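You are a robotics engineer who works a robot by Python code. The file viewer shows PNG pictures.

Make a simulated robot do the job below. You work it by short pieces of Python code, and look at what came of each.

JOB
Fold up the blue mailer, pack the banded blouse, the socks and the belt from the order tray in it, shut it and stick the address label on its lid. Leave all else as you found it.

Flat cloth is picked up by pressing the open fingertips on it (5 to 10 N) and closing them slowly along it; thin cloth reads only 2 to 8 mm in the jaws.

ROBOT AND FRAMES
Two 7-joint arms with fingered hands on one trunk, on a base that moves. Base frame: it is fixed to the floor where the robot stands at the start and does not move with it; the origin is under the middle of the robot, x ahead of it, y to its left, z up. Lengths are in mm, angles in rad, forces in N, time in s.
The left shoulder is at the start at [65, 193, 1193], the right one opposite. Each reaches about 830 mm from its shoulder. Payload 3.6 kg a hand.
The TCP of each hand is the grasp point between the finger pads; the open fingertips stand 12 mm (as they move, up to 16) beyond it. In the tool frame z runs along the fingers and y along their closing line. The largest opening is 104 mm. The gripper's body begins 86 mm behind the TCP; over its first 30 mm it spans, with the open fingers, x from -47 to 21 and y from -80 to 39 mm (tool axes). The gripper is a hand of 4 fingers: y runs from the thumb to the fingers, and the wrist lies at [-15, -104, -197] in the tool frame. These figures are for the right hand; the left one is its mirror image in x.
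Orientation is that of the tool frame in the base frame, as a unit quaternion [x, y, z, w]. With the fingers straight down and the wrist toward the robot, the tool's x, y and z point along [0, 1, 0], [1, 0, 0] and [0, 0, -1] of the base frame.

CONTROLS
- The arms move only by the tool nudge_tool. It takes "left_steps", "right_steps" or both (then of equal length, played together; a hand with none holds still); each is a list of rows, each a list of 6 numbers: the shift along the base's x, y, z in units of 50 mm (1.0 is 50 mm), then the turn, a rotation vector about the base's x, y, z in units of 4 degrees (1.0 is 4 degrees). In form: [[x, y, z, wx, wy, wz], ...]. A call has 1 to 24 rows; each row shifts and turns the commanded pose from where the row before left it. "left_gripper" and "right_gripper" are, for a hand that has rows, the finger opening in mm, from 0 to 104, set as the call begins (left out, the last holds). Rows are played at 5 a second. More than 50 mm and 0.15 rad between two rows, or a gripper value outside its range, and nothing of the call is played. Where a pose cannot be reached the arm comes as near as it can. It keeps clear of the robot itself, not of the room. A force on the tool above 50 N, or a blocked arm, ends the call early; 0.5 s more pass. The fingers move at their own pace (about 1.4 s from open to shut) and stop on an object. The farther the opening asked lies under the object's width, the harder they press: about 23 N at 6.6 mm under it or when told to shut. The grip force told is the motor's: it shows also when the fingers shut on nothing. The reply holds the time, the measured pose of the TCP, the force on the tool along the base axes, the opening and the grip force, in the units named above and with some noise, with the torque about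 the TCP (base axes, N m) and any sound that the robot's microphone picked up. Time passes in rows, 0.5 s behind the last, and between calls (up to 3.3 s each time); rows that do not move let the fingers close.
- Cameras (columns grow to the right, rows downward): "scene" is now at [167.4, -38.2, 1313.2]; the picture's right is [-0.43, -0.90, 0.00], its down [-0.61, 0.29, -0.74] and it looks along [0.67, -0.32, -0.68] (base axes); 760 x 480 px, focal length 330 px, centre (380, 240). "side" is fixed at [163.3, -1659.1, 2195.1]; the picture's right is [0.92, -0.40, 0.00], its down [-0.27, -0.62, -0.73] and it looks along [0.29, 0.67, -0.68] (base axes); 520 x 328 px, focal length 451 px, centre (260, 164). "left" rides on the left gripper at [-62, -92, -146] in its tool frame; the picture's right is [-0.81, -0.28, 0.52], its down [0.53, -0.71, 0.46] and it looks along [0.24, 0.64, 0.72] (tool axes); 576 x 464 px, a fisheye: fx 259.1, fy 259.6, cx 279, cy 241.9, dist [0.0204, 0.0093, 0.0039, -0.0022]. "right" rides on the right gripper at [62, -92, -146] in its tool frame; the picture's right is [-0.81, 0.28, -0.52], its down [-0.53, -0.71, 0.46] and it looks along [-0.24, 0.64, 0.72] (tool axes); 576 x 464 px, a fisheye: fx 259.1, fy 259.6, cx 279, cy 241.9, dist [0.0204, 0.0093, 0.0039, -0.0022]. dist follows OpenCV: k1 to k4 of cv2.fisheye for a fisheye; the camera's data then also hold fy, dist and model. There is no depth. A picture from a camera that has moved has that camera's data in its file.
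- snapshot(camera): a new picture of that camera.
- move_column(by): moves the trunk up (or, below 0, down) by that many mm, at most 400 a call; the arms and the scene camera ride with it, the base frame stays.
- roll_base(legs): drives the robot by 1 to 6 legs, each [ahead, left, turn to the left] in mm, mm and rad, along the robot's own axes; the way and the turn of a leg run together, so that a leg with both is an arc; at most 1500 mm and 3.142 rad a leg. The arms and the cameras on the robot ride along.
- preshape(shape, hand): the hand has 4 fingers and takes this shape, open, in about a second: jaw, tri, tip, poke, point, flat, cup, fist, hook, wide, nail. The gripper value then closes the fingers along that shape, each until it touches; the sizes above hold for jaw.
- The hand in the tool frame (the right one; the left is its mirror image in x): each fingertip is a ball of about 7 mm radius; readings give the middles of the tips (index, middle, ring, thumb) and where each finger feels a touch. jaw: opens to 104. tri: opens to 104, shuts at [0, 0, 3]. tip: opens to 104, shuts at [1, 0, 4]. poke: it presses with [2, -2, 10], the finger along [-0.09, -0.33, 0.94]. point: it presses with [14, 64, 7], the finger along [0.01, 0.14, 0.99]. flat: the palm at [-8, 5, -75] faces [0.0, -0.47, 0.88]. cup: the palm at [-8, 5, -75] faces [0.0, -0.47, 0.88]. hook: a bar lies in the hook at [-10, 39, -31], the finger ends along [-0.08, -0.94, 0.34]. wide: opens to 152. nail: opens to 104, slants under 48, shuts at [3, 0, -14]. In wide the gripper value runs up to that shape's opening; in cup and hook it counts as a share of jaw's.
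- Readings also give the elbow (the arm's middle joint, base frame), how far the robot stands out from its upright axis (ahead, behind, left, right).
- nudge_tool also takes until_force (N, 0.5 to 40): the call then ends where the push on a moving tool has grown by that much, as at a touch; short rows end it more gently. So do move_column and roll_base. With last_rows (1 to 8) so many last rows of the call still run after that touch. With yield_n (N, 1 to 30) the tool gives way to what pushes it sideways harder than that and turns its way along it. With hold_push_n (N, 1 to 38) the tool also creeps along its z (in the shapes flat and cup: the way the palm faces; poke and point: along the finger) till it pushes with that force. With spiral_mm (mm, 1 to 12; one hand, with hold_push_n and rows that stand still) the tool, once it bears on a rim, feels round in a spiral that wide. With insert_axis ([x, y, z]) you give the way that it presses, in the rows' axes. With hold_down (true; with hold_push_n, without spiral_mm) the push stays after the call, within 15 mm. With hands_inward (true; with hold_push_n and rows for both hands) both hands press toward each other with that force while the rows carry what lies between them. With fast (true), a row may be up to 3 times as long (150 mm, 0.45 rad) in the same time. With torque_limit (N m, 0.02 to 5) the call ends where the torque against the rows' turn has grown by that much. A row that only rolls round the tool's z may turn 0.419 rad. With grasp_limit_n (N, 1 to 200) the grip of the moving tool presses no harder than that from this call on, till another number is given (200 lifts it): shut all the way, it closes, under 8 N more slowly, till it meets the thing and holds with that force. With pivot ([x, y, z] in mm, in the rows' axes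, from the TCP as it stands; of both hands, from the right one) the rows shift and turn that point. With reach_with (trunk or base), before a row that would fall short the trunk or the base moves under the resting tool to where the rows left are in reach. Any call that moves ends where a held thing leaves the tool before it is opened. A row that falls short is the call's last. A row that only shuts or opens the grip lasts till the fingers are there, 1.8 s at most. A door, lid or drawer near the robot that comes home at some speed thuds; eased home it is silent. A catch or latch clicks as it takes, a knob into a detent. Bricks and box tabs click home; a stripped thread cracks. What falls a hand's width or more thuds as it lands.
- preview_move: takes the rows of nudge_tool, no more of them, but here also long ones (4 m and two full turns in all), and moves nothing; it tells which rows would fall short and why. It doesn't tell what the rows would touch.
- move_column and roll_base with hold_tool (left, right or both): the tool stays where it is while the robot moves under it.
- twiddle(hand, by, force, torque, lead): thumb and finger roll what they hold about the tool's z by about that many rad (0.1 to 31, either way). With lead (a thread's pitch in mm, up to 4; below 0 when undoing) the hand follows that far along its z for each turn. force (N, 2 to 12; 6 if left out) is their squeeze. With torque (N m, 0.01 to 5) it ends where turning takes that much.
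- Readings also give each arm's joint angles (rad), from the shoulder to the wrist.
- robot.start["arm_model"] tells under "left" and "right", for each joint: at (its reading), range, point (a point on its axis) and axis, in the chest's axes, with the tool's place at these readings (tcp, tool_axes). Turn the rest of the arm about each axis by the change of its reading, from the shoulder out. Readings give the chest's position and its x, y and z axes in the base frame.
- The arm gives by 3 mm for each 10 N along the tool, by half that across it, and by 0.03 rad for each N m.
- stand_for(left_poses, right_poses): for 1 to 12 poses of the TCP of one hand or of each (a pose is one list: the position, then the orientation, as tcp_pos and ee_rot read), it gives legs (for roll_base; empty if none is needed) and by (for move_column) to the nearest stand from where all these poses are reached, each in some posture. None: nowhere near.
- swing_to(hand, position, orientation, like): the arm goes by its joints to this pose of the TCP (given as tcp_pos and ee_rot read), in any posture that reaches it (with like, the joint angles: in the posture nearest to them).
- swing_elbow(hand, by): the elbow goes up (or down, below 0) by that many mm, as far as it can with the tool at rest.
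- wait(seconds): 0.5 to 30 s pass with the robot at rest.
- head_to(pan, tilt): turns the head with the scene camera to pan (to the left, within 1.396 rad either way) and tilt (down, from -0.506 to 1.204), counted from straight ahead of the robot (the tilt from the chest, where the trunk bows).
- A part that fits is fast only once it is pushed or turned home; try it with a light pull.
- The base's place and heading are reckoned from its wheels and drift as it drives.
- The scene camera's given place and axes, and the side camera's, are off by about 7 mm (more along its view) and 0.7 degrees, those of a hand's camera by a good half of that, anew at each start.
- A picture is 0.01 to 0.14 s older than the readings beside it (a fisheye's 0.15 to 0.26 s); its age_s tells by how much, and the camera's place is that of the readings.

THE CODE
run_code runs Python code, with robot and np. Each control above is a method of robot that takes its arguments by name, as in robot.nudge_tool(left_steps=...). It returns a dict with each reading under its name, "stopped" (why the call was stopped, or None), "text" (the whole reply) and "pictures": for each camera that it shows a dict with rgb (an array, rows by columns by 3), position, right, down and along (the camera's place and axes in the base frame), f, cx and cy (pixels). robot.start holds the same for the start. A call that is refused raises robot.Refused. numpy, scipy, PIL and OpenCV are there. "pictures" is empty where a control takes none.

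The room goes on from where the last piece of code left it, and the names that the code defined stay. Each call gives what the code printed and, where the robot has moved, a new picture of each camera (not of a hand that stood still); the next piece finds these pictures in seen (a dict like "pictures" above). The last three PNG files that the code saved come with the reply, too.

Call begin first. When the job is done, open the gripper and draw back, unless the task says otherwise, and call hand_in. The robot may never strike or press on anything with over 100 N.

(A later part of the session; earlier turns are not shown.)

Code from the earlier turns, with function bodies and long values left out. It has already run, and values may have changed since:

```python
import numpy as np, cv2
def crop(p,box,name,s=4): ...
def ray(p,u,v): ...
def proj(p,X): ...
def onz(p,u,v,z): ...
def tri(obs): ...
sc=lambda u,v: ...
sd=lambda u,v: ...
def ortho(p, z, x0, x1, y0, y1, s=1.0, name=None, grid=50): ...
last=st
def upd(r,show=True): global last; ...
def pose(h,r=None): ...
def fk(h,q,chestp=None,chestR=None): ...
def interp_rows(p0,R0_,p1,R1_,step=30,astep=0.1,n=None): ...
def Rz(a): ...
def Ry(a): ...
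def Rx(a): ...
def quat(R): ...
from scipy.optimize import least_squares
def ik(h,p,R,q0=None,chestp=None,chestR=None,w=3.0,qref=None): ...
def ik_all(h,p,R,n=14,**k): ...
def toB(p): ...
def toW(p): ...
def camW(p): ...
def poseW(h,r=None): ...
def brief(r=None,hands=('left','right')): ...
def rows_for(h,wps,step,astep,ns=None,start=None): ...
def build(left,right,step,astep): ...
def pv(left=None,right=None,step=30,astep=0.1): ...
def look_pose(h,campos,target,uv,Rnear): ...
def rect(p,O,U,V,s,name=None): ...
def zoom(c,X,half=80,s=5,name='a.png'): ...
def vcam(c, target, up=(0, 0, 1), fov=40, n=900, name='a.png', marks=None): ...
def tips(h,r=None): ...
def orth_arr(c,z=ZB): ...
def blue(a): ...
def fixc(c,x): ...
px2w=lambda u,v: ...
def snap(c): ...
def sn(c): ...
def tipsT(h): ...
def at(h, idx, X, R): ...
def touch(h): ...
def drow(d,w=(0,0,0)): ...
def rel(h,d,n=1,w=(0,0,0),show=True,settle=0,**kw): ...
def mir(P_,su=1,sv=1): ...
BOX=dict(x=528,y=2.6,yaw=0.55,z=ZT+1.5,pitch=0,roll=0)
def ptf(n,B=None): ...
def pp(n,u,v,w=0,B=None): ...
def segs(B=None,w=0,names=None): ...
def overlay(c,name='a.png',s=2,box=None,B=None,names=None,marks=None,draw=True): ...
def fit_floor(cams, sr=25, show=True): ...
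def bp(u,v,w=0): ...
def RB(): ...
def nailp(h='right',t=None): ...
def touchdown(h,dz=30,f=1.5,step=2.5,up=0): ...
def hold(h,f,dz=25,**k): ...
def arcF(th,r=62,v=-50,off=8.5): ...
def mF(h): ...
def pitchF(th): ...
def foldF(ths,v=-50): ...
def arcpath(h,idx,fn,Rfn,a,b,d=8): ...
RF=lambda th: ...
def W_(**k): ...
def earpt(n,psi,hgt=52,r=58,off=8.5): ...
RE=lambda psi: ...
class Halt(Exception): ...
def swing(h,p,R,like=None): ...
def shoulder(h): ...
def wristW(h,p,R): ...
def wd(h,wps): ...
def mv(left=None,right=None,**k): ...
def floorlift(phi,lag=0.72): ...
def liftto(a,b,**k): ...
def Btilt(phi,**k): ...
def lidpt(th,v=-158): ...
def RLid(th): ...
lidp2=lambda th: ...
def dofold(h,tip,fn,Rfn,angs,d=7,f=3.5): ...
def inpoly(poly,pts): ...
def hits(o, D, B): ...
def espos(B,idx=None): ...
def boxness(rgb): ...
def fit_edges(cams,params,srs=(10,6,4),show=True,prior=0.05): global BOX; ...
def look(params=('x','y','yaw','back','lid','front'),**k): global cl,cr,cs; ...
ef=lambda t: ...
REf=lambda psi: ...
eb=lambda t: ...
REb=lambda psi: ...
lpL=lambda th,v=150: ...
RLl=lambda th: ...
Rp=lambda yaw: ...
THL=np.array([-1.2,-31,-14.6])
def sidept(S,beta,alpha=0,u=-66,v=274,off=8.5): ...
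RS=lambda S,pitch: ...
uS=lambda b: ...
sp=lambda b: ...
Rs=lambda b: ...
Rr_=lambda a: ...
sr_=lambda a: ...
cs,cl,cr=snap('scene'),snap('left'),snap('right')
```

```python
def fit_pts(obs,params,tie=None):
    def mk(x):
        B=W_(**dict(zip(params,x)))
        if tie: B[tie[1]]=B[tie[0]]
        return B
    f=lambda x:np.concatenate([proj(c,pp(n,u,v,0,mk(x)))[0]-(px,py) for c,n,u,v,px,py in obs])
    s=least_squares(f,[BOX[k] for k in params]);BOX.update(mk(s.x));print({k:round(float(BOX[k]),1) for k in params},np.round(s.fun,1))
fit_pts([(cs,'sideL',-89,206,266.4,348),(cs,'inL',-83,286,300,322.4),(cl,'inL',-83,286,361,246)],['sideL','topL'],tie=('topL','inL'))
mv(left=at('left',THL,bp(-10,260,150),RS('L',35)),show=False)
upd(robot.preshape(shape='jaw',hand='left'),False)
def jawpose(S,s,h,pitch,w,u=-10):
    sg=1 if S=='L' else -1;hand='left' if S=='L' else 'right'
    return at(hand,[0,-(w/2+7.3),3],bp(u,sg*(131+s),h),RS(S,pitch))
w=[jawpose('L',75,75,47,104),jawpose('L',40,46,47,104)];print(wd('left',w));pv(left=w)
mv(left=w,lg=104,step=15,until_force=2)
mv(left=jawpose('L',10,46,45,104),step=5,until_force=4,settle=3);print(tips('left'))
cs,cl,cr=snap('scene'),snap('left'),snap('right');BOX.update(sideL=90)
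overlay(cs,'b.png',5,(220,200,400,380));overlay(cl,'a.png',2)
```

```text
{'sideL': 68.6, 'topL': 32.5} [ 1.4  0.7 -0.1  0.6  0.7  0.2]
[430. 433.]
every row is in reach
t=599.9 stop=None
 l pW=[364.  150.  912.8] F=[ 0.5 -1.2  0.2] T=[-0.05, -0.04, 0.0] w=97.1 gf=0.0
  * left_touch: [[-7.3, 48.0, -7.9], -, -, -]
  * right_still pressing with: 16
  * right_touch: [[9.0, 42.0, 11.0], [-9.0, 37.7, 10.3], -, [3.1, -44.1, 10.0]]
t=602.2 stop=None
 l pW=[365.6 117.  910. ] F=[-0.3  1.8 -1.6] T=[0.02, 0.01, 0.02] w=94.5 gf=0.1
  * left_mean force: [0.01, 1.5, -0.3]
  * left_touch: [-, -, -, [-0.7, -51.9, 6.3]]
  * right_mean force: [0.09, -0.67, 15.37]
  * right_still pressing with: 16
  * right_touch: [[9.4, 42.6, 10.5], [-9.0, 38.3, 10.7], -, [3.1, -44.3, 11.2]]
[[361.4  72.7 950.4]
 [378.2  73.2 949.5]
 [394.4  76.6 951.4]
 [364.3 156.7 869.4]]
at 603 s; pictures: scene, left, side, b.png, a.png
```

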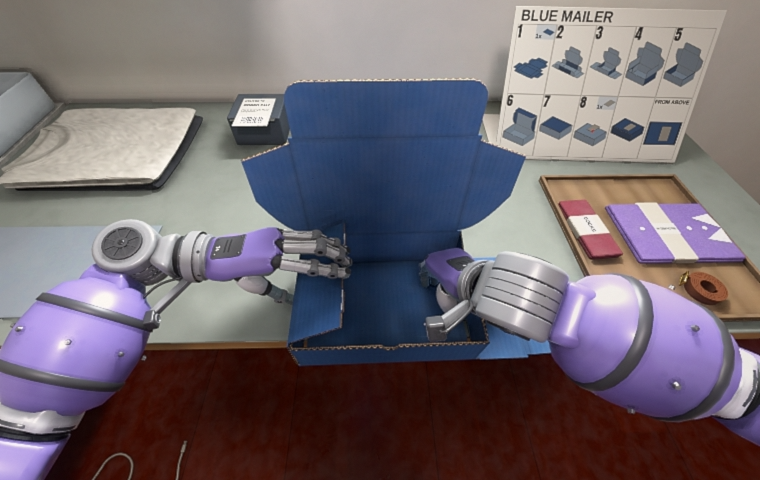

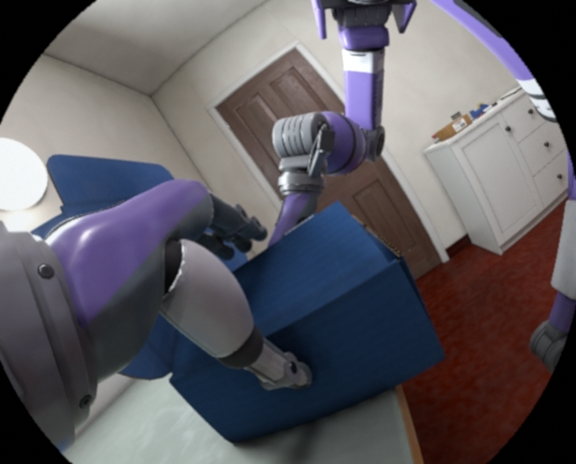

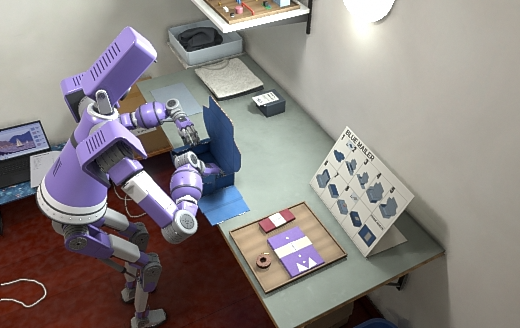

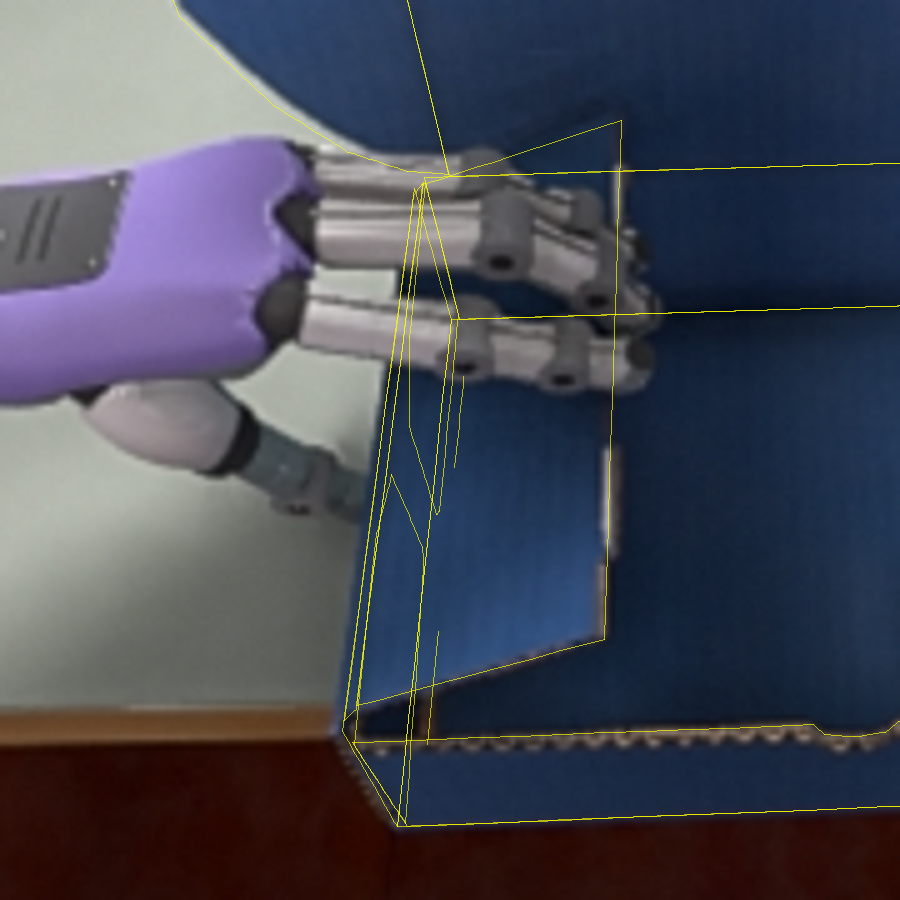

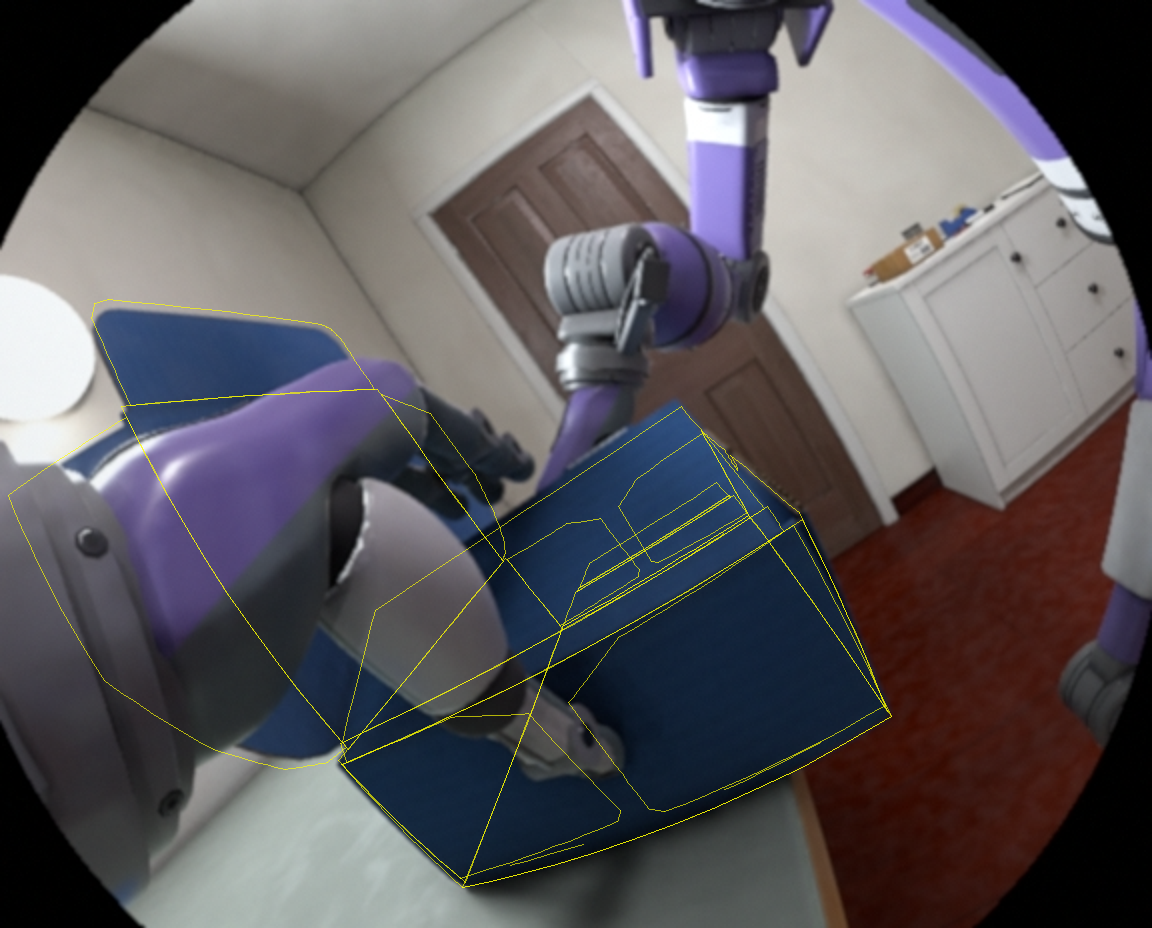

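```python
def rollstate(a):
    r=np.interp(a,[65,135,180],[50,50,52]);t=np.radians(a);t2=t/2
    hinge=np.array([-8*np.sin(t2),76.5+8*np.cos(t2)])
    f=hinge+r*np.array([-np.sin(t),np.cos(t)])+8.5*np.array([-np.cos(t),np.sin(t)])*np.array([-1,1])
    th=np.array([9.0,np.interp(a,[65,90,135,180],[46,44,32,25])])
    d=f-th;return th,np.degrees(np.arctan2(d[1],-d[0])),np.linalg.norm(d)-14.6,f
for a in(65,90,110,135,160,180): print(a,rollstate(a))
```

```text
65 (array([ 9., 46.]), np.float64(50.218241227097984), np.float64(71.38927126518983), array([-46. , 112.1]))
90 (array([ 9., 44.]), np.float64(35.81448920392462), np.float64(65.1331226649156), array([-55.7,  90.7]))
110 (array([ 9. , 38.7]), np.float64(26.973876125388433), np.float64(58.83360927432026), array([-56.4,  72. ]))
135 (array([ 9., 32.]), np.float64(17.505316581533222), np.float64(45.96144122390168), array([-48.8,  50.2]))
160 (array([ 9. , 28.1]), np.float64(6.275099258265224), np.float64(28.00212727412984), array([-33.3,  32.8]))
180 (array([ 9., 25.]), np.float64(-1.1233027140754288), np.float64(10.904901489713703), array([-16.5,  24.5]))
at 603 s; pictures: none, as the robot has not moved
```

```python
def rollsteps(S,states,limit=12):
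    h='left' if S=='L' else 'right';g='lg' if S=='L' else 'rg'
    for th,pitch,w in states:
        mv(**{h:jawpose(S,th[0],th[1],pitch,w)},step=6,astep=0.06,show=False)
        rel(h,[0,0,0],3,show=False,**{h+'_gripper':float(w)},grasp_limit_n=limit)
        F=mF(h);T=tips(h);sg=1 if S=='L' else -1
        loc=[(RB().T@(t-bp(0,0,0)))[1:]*[sg,1]-[131,0] for t in T[[1,3]]]
        print(round(w),'w',last[h+'_grip_width'],'gf',last[h+'_grip_force'],'F',F,'fing',loc[0],'thumb',loc[1],[x is not None for x in (touch(h) or [])],[l for l in last['text'].split('\n') if 'sound' in l or 'click' in l])
        if np.linalg.norm(F)>8: raise Halt('force')
sts=[((9,46),47,93),((9,46),49,82)]+[rollstate(a)[:3] for a in(65,88,105,120,132,142,150)]
rollsteps('L',sts)
cs,cl,cr=snap('scene'),snap('left'),snap('right');BOX.update(sideL=90,topL=75,inL=75)
overlay(cs,'b.png',5,(220,200,400,380));overlay(cr,'a.png',3,(0,0,320,260))
```

```text
93 w 91.9 gf 0.1 F [ 0.1  1.3 -0.3] fing [-64.9 124. ] thumb [ 9.3 46.1] [False, False, False, True] []
82 w 86.7 gf 5.2 F [0.1 1.4 0. ] fing [-55.8 117.9] thumb [ 9.7 43.2] [False, False, False, True] []
71 w 77.5 gf 5.1 F [-0.1  1.5  0.1] fing [-50.1 113.8] thumb [ 8.5 44. ] [True, False, False, True] []
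66 w 66.2 gf 0.1 F [0.6 1.7 1.4] fing [-56.5  93.4] thumb [ 8.4 44.7] [True, False, False, True] []
61 w 58.6 gf 0.7 F [0.1 0.7 1.5] fing [-57.4  76.2] thumb [ 8.3 41.3] [True, False, False, True] []
t=616.1 stop=stopped in row 2 (left hand): the held thing left the tool; the commanded pose is now the measured one
 l pW=[365.6 126.6 872.4] F=[-0.7  0.1  0.6] T=[-0.01, -0.02, -0.06] w=61.5 gf=0.1
 r pW=[379.1 -62.8 834.2] F=[ 0.2 -0.1 15.2] T=[0.01, 0.13, 0.0] w=62.3 gf=0.0
  * left_touch: [[-6.2, 33.8, 9.2], [11.1, 34.4, 9.1], -, -]
  * right_still pressing with: 16
  * right_touch: [[9.2, 41.6, 11.2], [-8.8, 38.1, 10.8], -, [2.7, -43.9, 10.8]]
  * stopped in row 2 (left hand): the held thing left the tool; the commanded pose is now the measured one
Traceback (most recent call last):
  File "code78", line 12, in <module>
    rollsteps('L',sts)
    ~~~~~~~~~^^^^^^^^^
  File "code78", line 5, in rollsteps
    mv(**{h:jawpose(S,th[0],th[1],pitch,w)},step=6,astep=0.06,show=False)
    ~~^^^^^^^^^^^^^^^^^^^^^^^^^^^^^^^^^^^^^^^^^^^^^^^^^^^^^^^^^^^^^^^^^^^
  File "code48", line 16, in mv
    return _mv2(left=left,right=right,**k)
  File "code46", line 7, in mv
    brief(r);raise Halt('move fell short or stopped')
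             ^^^^^^^^^^^^^^^^^^^^^^^^^^^^^^^^^^^^^^^^
Halt: move fell short or stopped
at 616 s; pictures: scene, left, side
```

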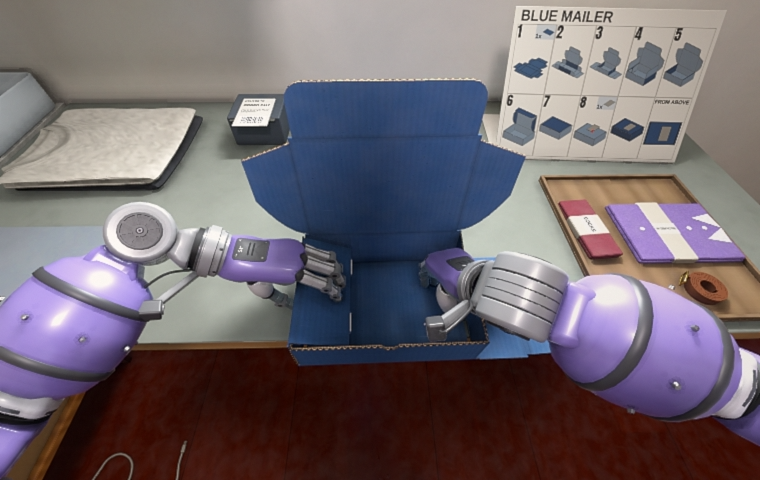

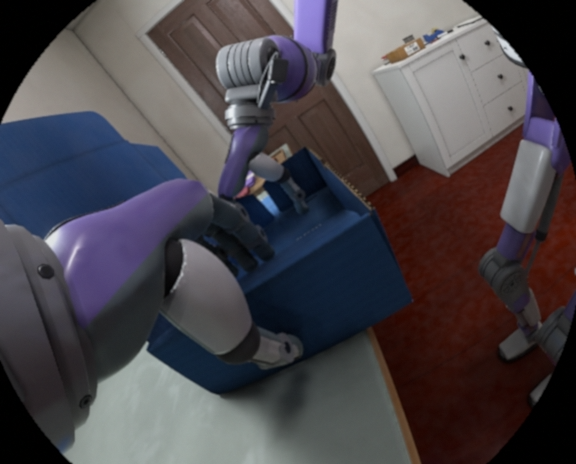

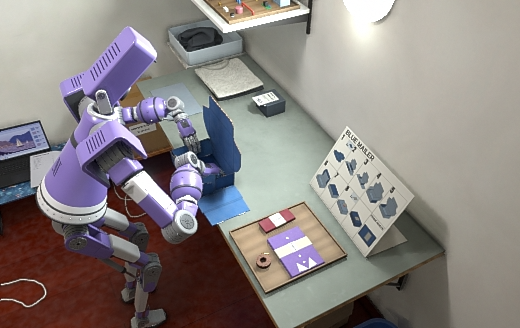

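```python
def mvr(**k):
    for i in range(4):
        r=mv(ok=True,**k)
        if 'out of reach' in r['text']: brief(r);raise Halt('reach')
        if not r['stopped']: return r
        if 'held thing' not in r['stopped']: brief(r);raise Halt('stop')
    return r
def sounds(): return [l for l in last['text'].split('\n') if any(w in l for w in('sound','click','thud','heard','crack'))]
def rollsteps(S,states,limit=12):
    h='left' if S=='L' else 'right'
    for th,pitch,w in states:
        mvr(**{h:jawpose(S,th[0],th[1],pitch,w)},step=6,astep=0.06,show=False);s1=sounds()
        rel(h,[0,0,0],3,show=False,**{h+'_gripper':float(w)},grasp_limit_n=limit)
        F=mF(h);T=tips(h);sg=1 if S=='L' else -1
        loc=[(RB().T@(t-bp(0,0,0)))[1:]*[sg,1]-[131,0] for t in T[[1,3]]]
        print(round(w),'w',last[h+'_grip_width'],'gf',last[h+'_grip_force'],'F',F,'fing',loc[0],'thumb',loc[1],[x is not None for x in (touch(h) or [])],s1,sounds())
        if np.linalg.norm(F)>8: raise Halt('force')
rollsteps('L',[rollstate(a)[:3] for a in(120,132,142,150,158)])
cs,cl,cr=snap('scene'),snap('left'),snap('right');BOX.update(sideL=90,topL=79,inL=79)
overlay(cs,'b.png',5,(220,200,400,380));overlay(cr,'a.png',3,(0,0,320,260))
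```

```text
54 w 53.0 gf 1.6 F [0.  0.9 0.5] fing [-55.2  61.2] thumb [ 8.1 35.4] [True, True, True, True] [] []
48 w 46.7 gf 2.0 F [-0.4  0.5  1.1] fing [-50.6  51.7] thumb [ 8.6 32.6] [True, True, False, True] [] []
41 w 41.5 gf 4.9 F [0.5 0.3 1.4] fing [-45.5  45.8] thumb [ 8.7 31.4] [True, True, False, True] [] []
36 w 36.3 gf 7.4 F [-0.   1.4  1.7] fing [-41.   39.2] thumb [ 7.1 31.3] [True, True, False, True] [] []
30 w 29.6 gf 1.8 F [-1.   1.8  1.6] fing [-34.4  34.4] thumb [ 8.8 29. ] [True, True, False, True] [] []
at 628 s; pictures: scene, left, side, b.png, a.png
```

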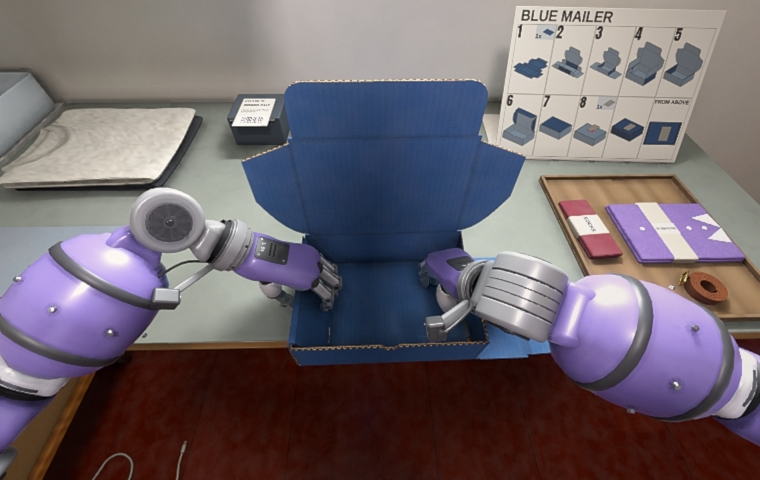

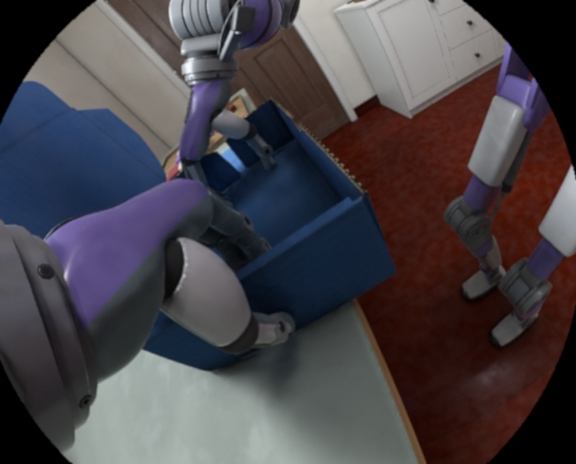

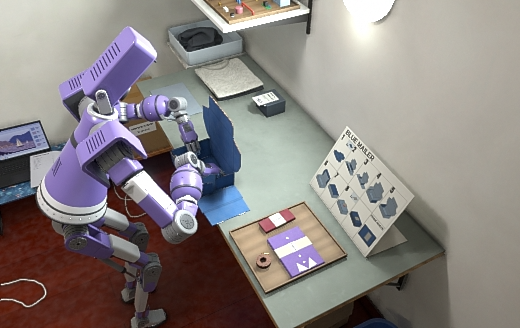

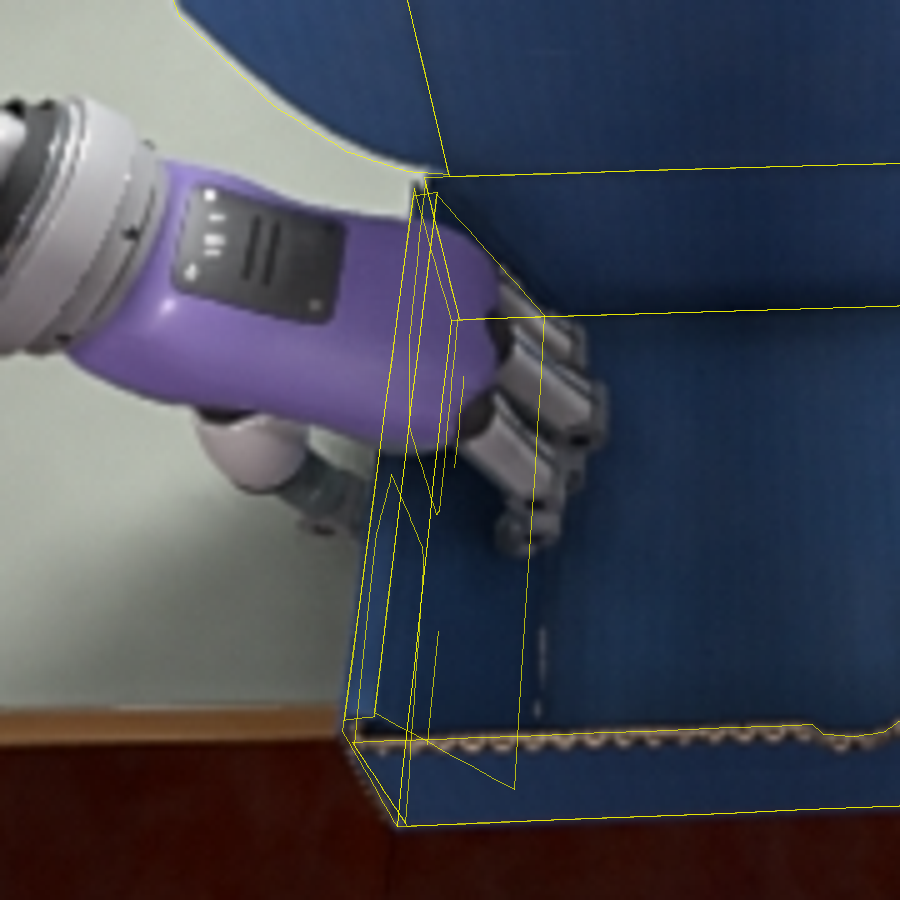

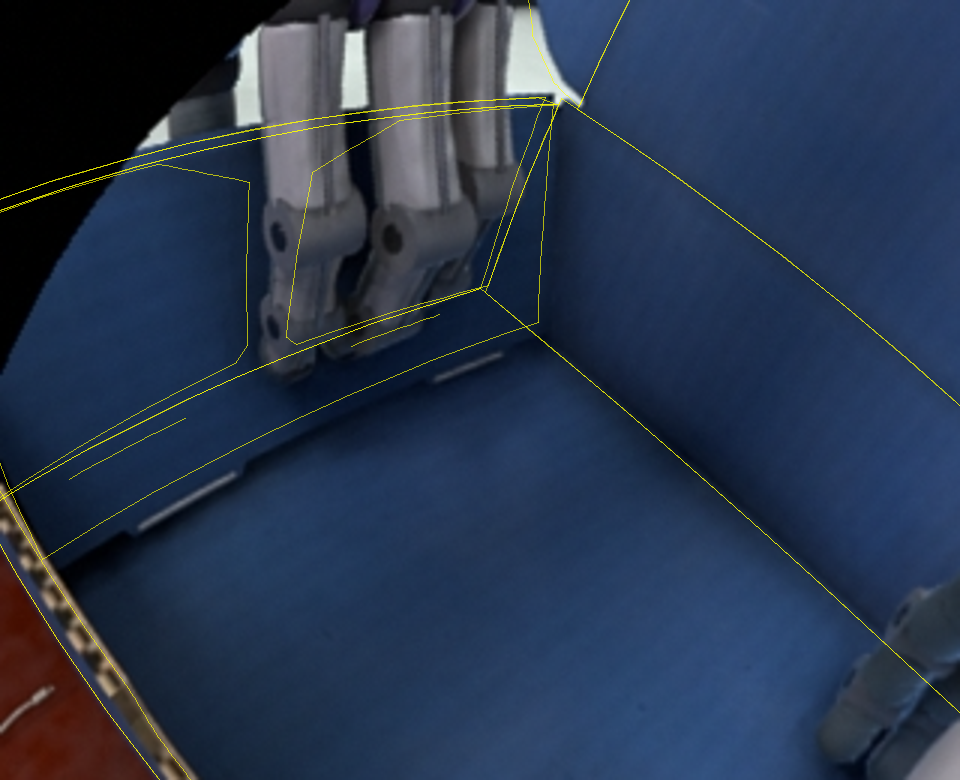

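```python
rollsteps('L',[rollstate(a)[:3] for a in(165,171,176,180)]+[((9-3,25),-1,5)],limit=20)
cs,cl,cr=snap('scene'),snap('left'),snap('right');BOX.update(sideL=90,topL=90,inL=90)
overlay(cs,'b.png',5,(220,200,400,380),draw=False);overlay(cr,'a.png',3,(0,0,320,260),draw=False);print(last['text'])
```

```text
24 w 24.7 gf 4.6 F [-0.3  2.7  2.8] fing [-28.4  28.7] thumb [ 8.3 28. ] [True, True, True, True] [] []
19 w 22.8 gf 14.0 F [-0.6  0.1  4.1] fing [-27.4  27.8] thumb [ 8. 28.] [True, True, True, True] [] []
14 w 21.8 gf 20.0 F [ 1.3 -4.6  7.7] fing [-27.4  29.8] thumb [ 5.9 30.7] [True, True, True, True] [] []
Traceback (most recent call last):
  File "code80", line 2, in <module>
    rollsteps('L',[rollstate(a)[:3] for a in(165,171,176,180)]+[((9-3,25),-1,5)],limit=20)
    ~~~~~~~~~^^^^^^^^^^^^^^^^^^^^^^^^^^^^^^^^^^^^^^^^^^^^^^^^^^^^^^^^^^^^^^^^^^^^^^^^^^^^^
  File "code79", line 18, in rollsteps
    if np.linalg.norm(F)>8: raise Halt('force')
                            ^^^^^^^^^^^^^^^^^^^
Halt: force
at 634 s; pictures: scene, left, side
```

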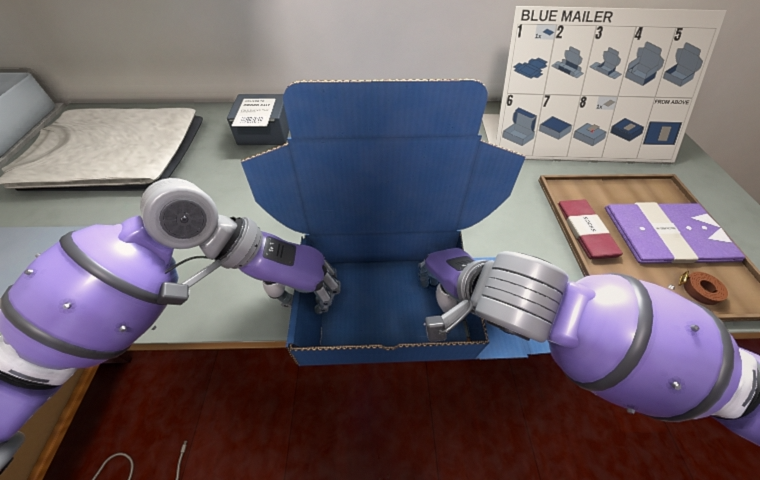

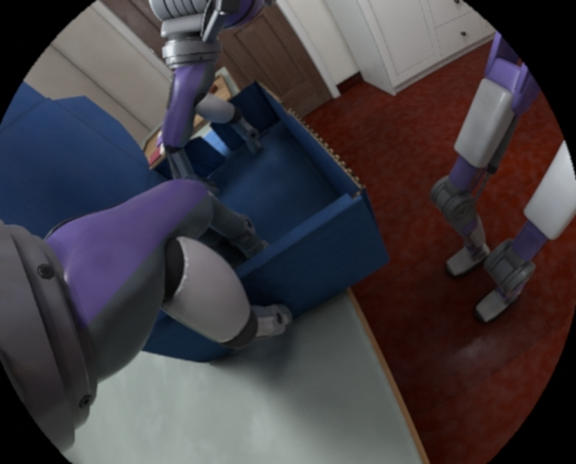

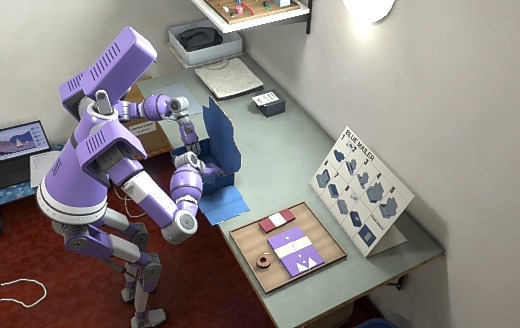

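```python
brief();print(tipsT('left'))
look(['x','y','yaw'])
BOX.update(sideL=90,topL=90,inL=77)
overlay(cs,'b.png',7,(260,220,380,380));overlay(cr,'a.png',4,(0,0,260,230),draw=False);overlay(cl,'c.png',4,(200,150,420,380),draw=False)
```

```text
t=633.5 stop=None
 l pW=[364.9 138.4 852.9] F=[ 0.4 -3.8  7.2] T=[-0.18, -0.05, -0.13] w=21.8 gf=20.0
 r pW=[379.  -62.9 834.2] F=[ 0.8  0.8 16.1] T=[0.04, 0.1, 0.04] w=62.4 gf=0.6
  * left_mean force: [1.65, -4.51, 7.67]
  * left_touch: [[-6.4, 13.7, 5.0], [10.8, 14.1, 5.5], [27.8, 13.5, 2.2], [0.7, -11.3, 1.8]]
  * right_mean force: [0.57, 0.19, 15.81]
  * right_still pressing with: 16
  * right_touch: [[9.8, 41.1, 11.0], [-10.1, 37.7, 11.1], -, [4.2, -42.7, 11.4]]
[[ -5.9  17.7   4.4]
 [ 10.7  19.1   3.1]
 [ 28.7  18.    0.3]
 [  0.3 -14.1   1.7]]
{'x': 379.1, 'y': 16.1, 'yaw': 1.8} n 391 med 0.75
at 634 s; pictures: b.png, a.png, c.png
```

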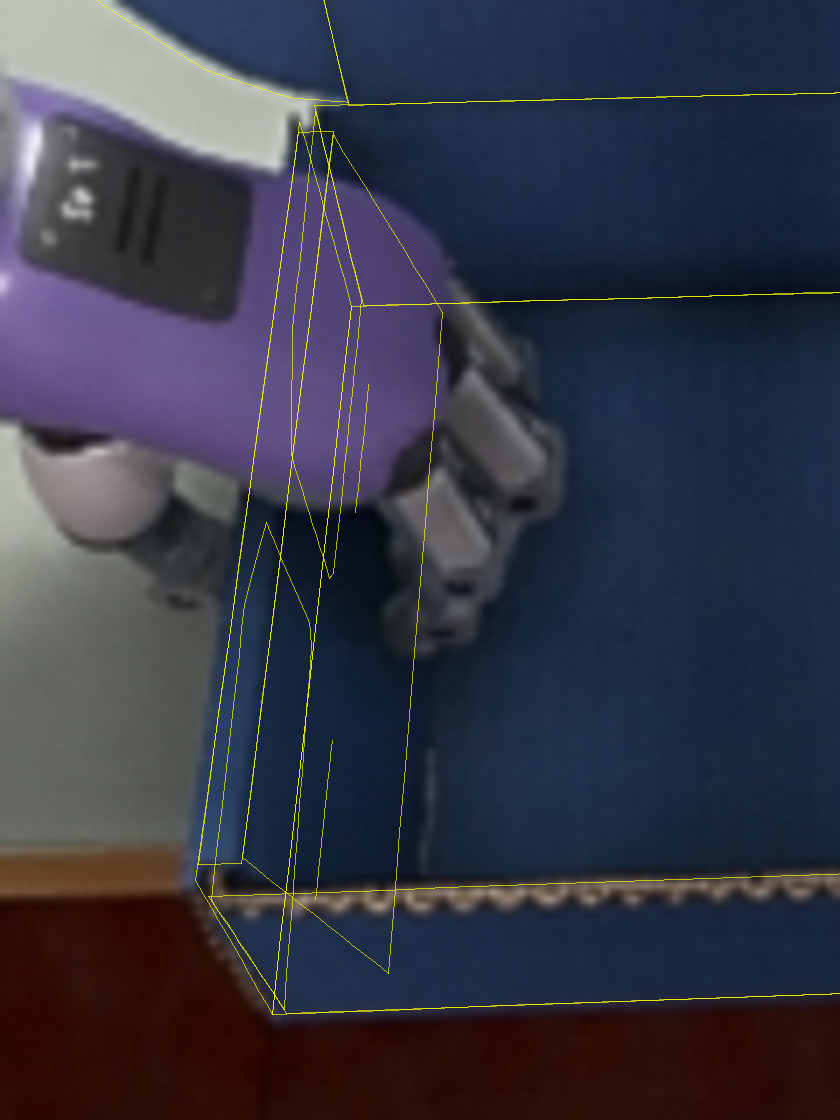

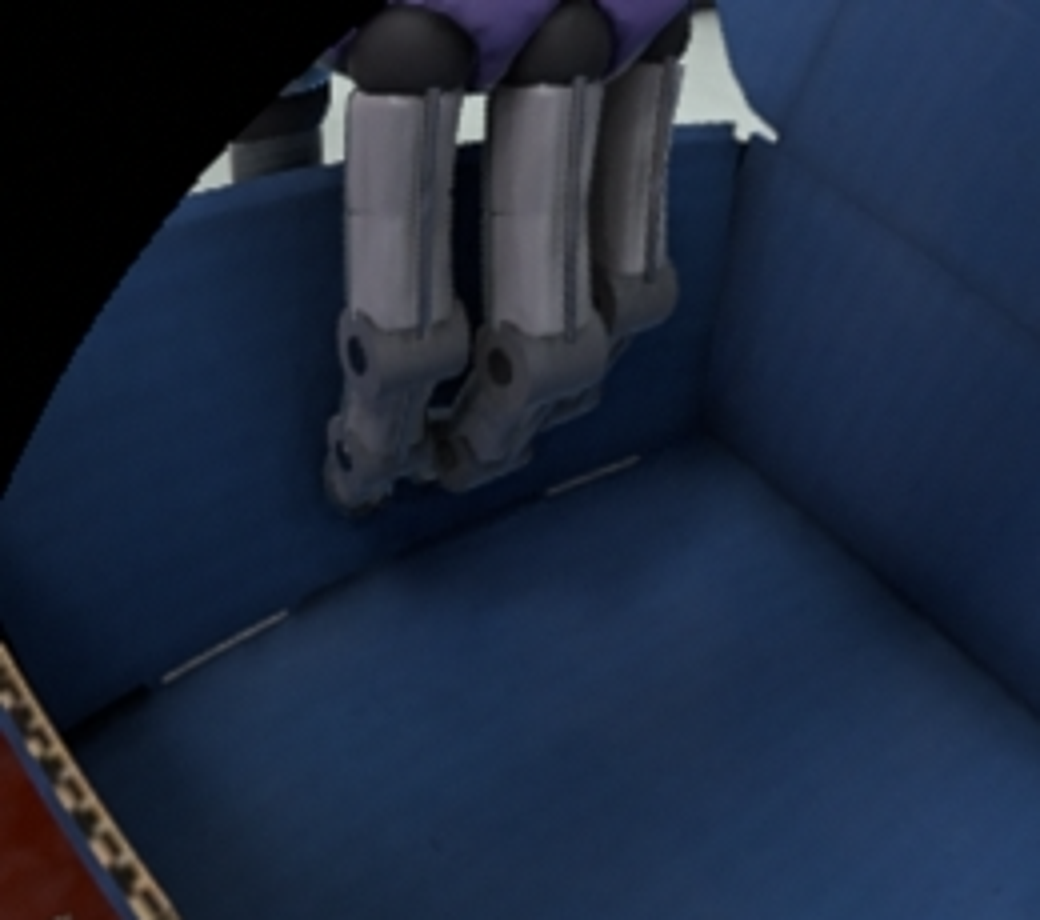

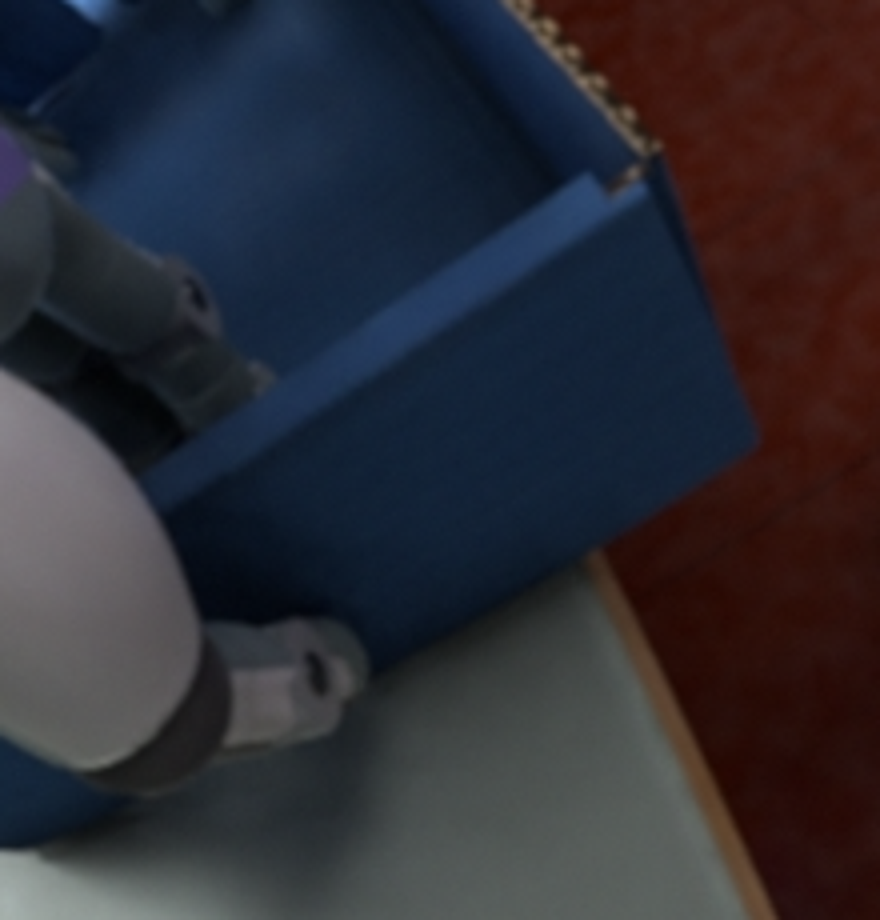

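```python
def stat(h):
    T=tips(h);sg=1 if h=='left' else -1
    loc=[(RB().T@(t-bp(0,0,0)))[1:]*[sg,1]-[131,0] for t in T[[1,3]]]
    print('w',last[h+'_grip_width'],'gf',last[h+'_grip_force'],'F',mF(h),'fing',loc[0],'thumb',loc[1],sounds(),last['stopped'])
rel('left',[0,-1,3],2,settle=3,show=False);stat('left')
rel('left',[0,0,2],2,settle=3,show=False,left_gripper=8,grasp_limit_n=22);stat('left')
rel('left',[0,1,2],2,settle=3,show=False);stat('left')
cr=snap('right');overlay(cr,'a.png',4,(0,0,260,230),draw=False)
```

```text
w 21.4 gf 20.1 F [ 1.3 -2.8  1.8] fing [-27.7  30. ] thumb [ 6.9 31.2] [] None
w 21.0 gf 21.6 F [ 0.7 -3.1  0.1] fing [-25.1  28.3] thumb [ 9.  30.4] [] None
w 21.0 gf 22.6 F [ 0.6 -5.1 -0.2] fing [-25.4  31.1] thumb [ 8.1 32.5] [] None
at 637 s; pictures: scene, side, a.png
```

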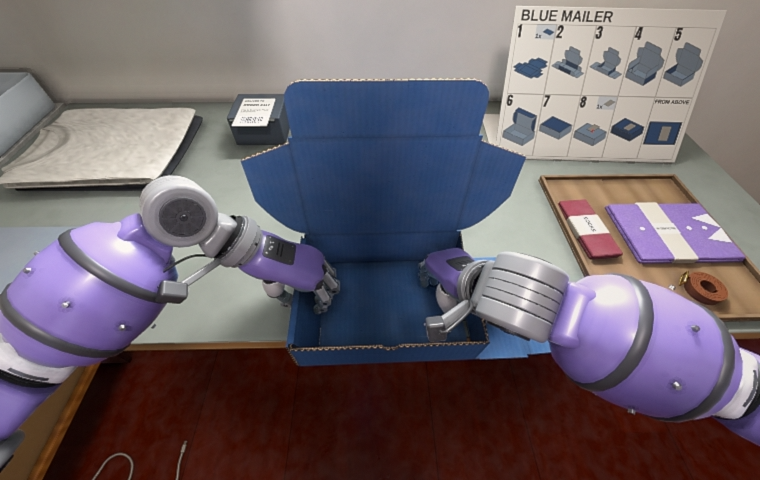

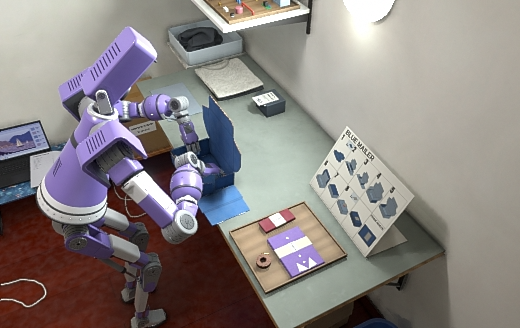

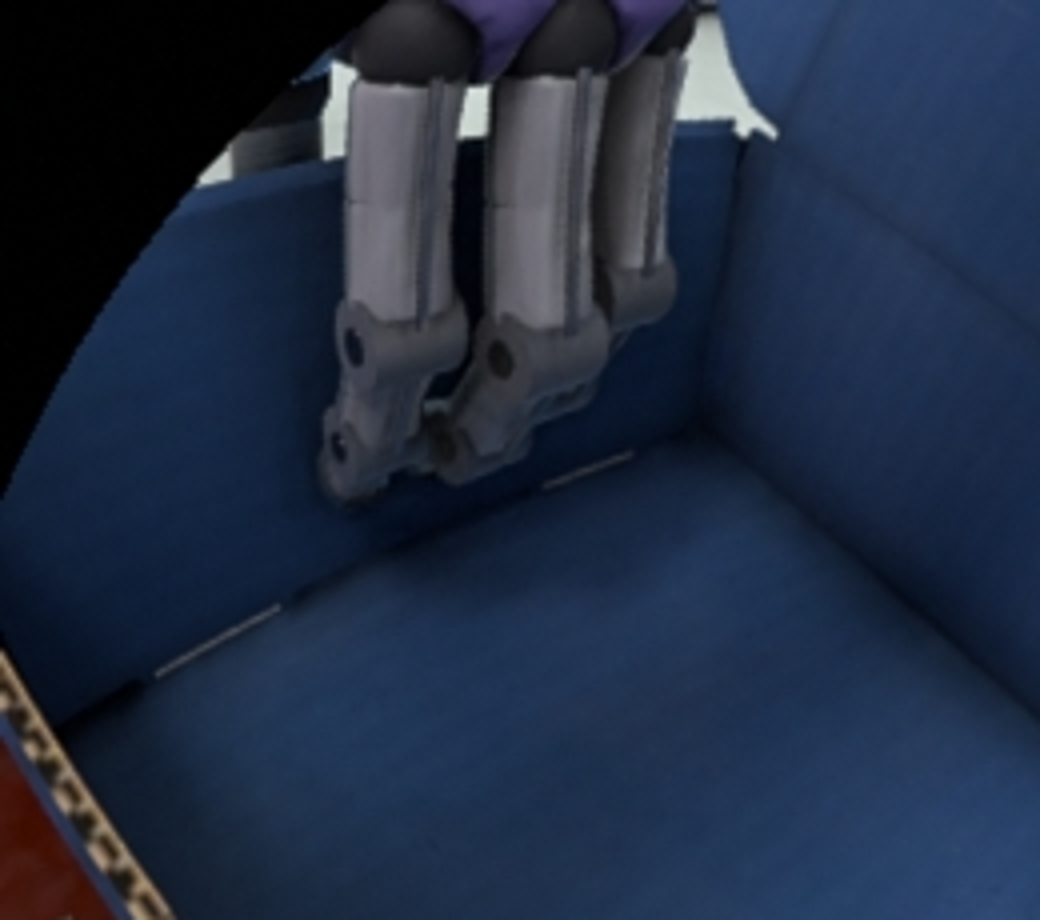

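```python
import inspect
r=robot.wait(seconds=0.5); upd(r,False)
print(r['text'])
```

```text
clock: 637.3
left_tcp_pos: [465.7, -132.5, 854.4]
left_ee_rot: [0.999, 0.053, 0.0, 0.001]
left_wrist_force: [0.1, -2.9, 0.1]
left_mean force: [0.7, -4.77, -0.23]
left_torque: [-0.08, 0.02, -0.07]
left_grip_width: 20.9
left_grip_force: 22.1
left_shape: jaw
left_fingertips: [[-6.4, 18.9, 3.1], [11.4, 18.1, 3.3], [27.0, 16.7, 0.2], [-0.7, -15.1, 1.6]]
left_touch: [[-5.6, 13.3, 5.5], [11.1, 13.4, 5.4], [27.1, 12.8, 0.9], [-0.8, -10.3, 2.6]]
left_joint angles: [0.824, 0.684, -0.525, 1.997, 1.29, -1.443, -0.784]
left_elbow: [230.6, 120.2, 976.6]
right_tcp_pos: [493.3, -333.6, 834.5]
right_ee_rot: [0.586, 0.811, 0.005, -0.002]
right_wrist_force: [-0.6, -0.3, 16.1]
right_mean force: [-0.76, 0.52, 16.42]
right_still pressing with: 16
right_torque: [0.08, 0.06, 0.09]
right_grip_width: 62.5
right_grip_force: 0.7
right_shape: jaw
right_fingertips: [[5.7, 39.1, 3.4], [-11.3, 40.1, 3.8], [-26.6, 40.3, 0.1], [0.2, -39.4, 2.8]]
right_touch: [[9.8, 41.5, 11.2], [-8.0, 38.4, 11.2], -, [2.4, -43.7, 10.9]]
right_joint angles: [0.927, 0.792, -1.019, 2.278, 0.309, -1.365, 0.963]
right_elbow: [295.8, -652.9, 998.0]
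trunk travel left (down, up): [-432.0, 104.0]
robot x, y, heading: [79.2, -270.1, 0.074]
stands out: [481.0, 260.0, 456.0, 471.0]
chest position: [124.0, -266.5, 1208.4]
chest axes: [[0.9018, 0.0656, -0.4271], [-0.0725, 0.9974, 0.0001], [0.426, 0.0309, 0.9042]]
head pan, tilt: [-0.002, 0.902]
at 637 s; pictures: scene, side
```

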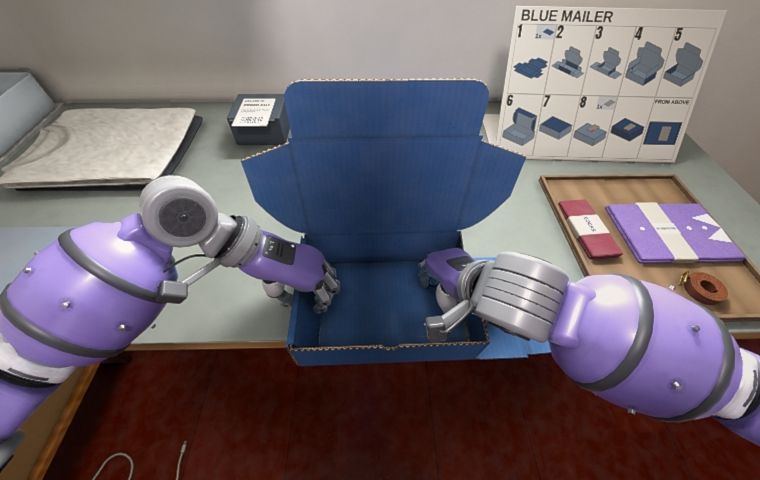

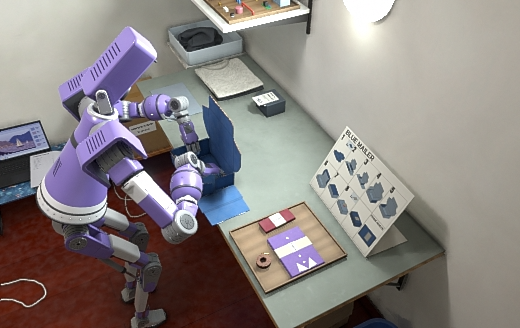

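```python
cs,cl,cr=snap('scene'),snap('left'),snap('right')
print(BOX)
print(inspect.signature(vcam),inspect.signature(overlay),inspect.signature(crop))
vcam(cr,bp(0,115,15),fov=50,name='a.png')
vcam(cl,bp(0,115,15),fov=50,name='b.png')
stat('left')
```

```text
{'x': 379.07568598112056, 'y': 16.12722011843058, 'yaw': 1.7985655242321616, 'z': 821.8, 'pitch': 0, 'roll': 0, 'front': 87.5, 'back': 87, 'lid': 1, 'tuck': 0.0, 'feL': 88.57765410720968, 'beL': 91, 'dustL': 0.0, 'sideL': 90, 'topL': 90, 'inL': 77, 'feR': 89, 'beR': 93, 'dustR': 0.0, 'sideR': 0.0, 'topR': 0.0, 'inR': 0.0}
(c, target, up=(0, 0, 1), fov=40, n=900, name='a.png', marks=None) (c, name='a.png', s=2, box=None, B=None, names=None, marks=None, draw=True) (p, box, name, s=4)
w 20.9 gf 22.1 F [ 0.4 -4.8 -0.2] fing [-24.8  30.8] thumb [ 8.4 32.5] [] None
at 638 s; pictures: a.png, b.png
```

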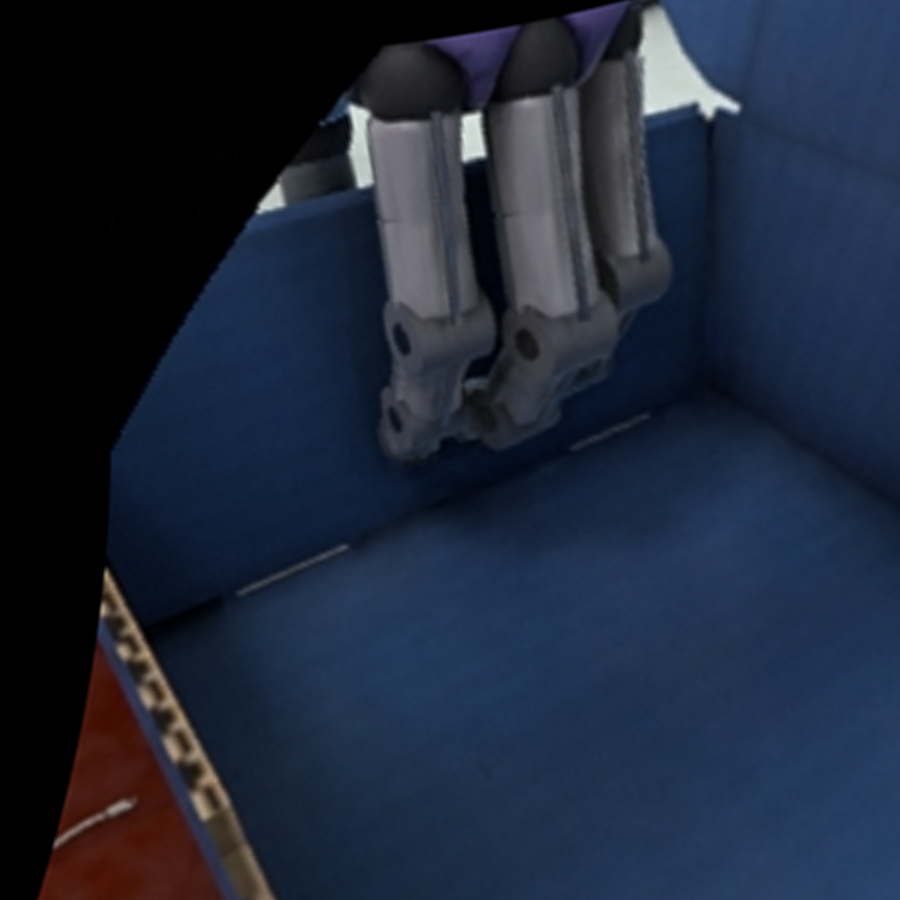

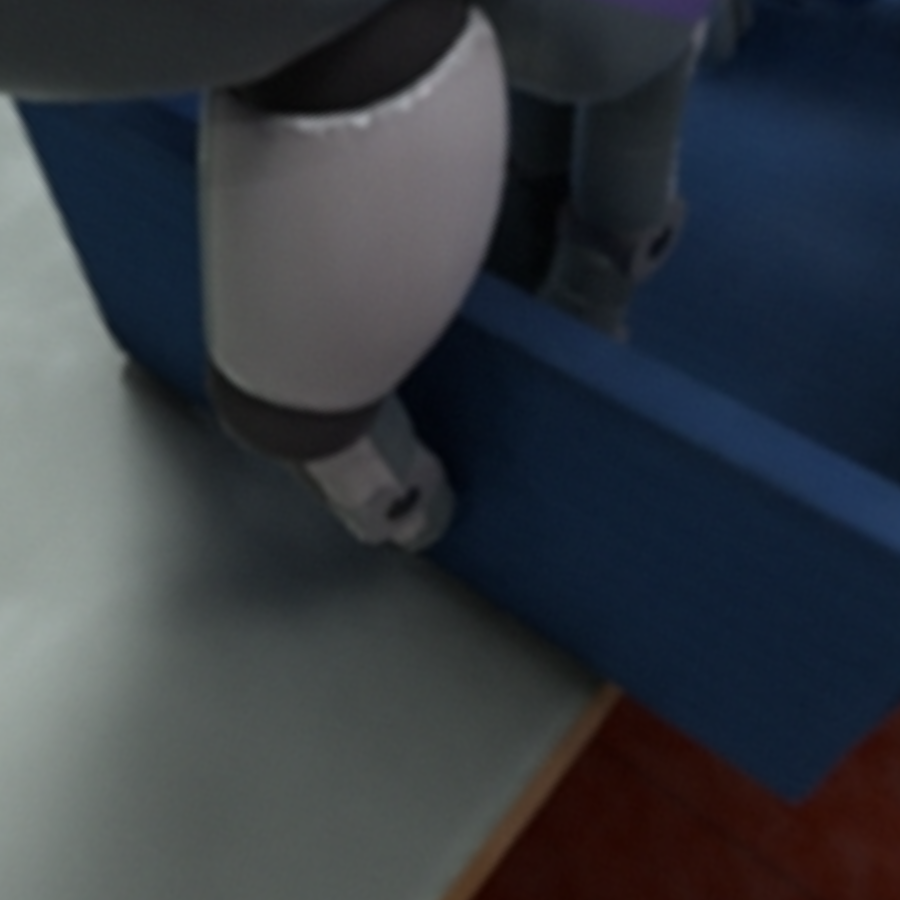

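```python
rel('left',[0,0,0],3,show=False,left_gripper=31.0,grasp_limit_n=22);stat('left')
p,R=poseW('left');print(p, RB().T@(p-bp(0,0,0)))
try:
    mvr(left=(p+RB()@np.array([0,-3.5,-19]),R),step=4,show=False,until_force=6);stat('left');print(touch('left'))
except Halt as e: print(e)
```

```text
w 32.1 gf 0.0 F [-0.2 -0.9 -1.3] fing [-28.9  30.5] thumb [16.3 33.1] [] None
[364.3 140.4 854.9] [-10.8 124.7  34.6]
w 32.4 gf 0.1 F [-0.1 -0.7 -1. ] fing [-31.3  11.5] thumb [13.9 14.1] [] None
None
at 641 s; pictures: scene, left, side
```

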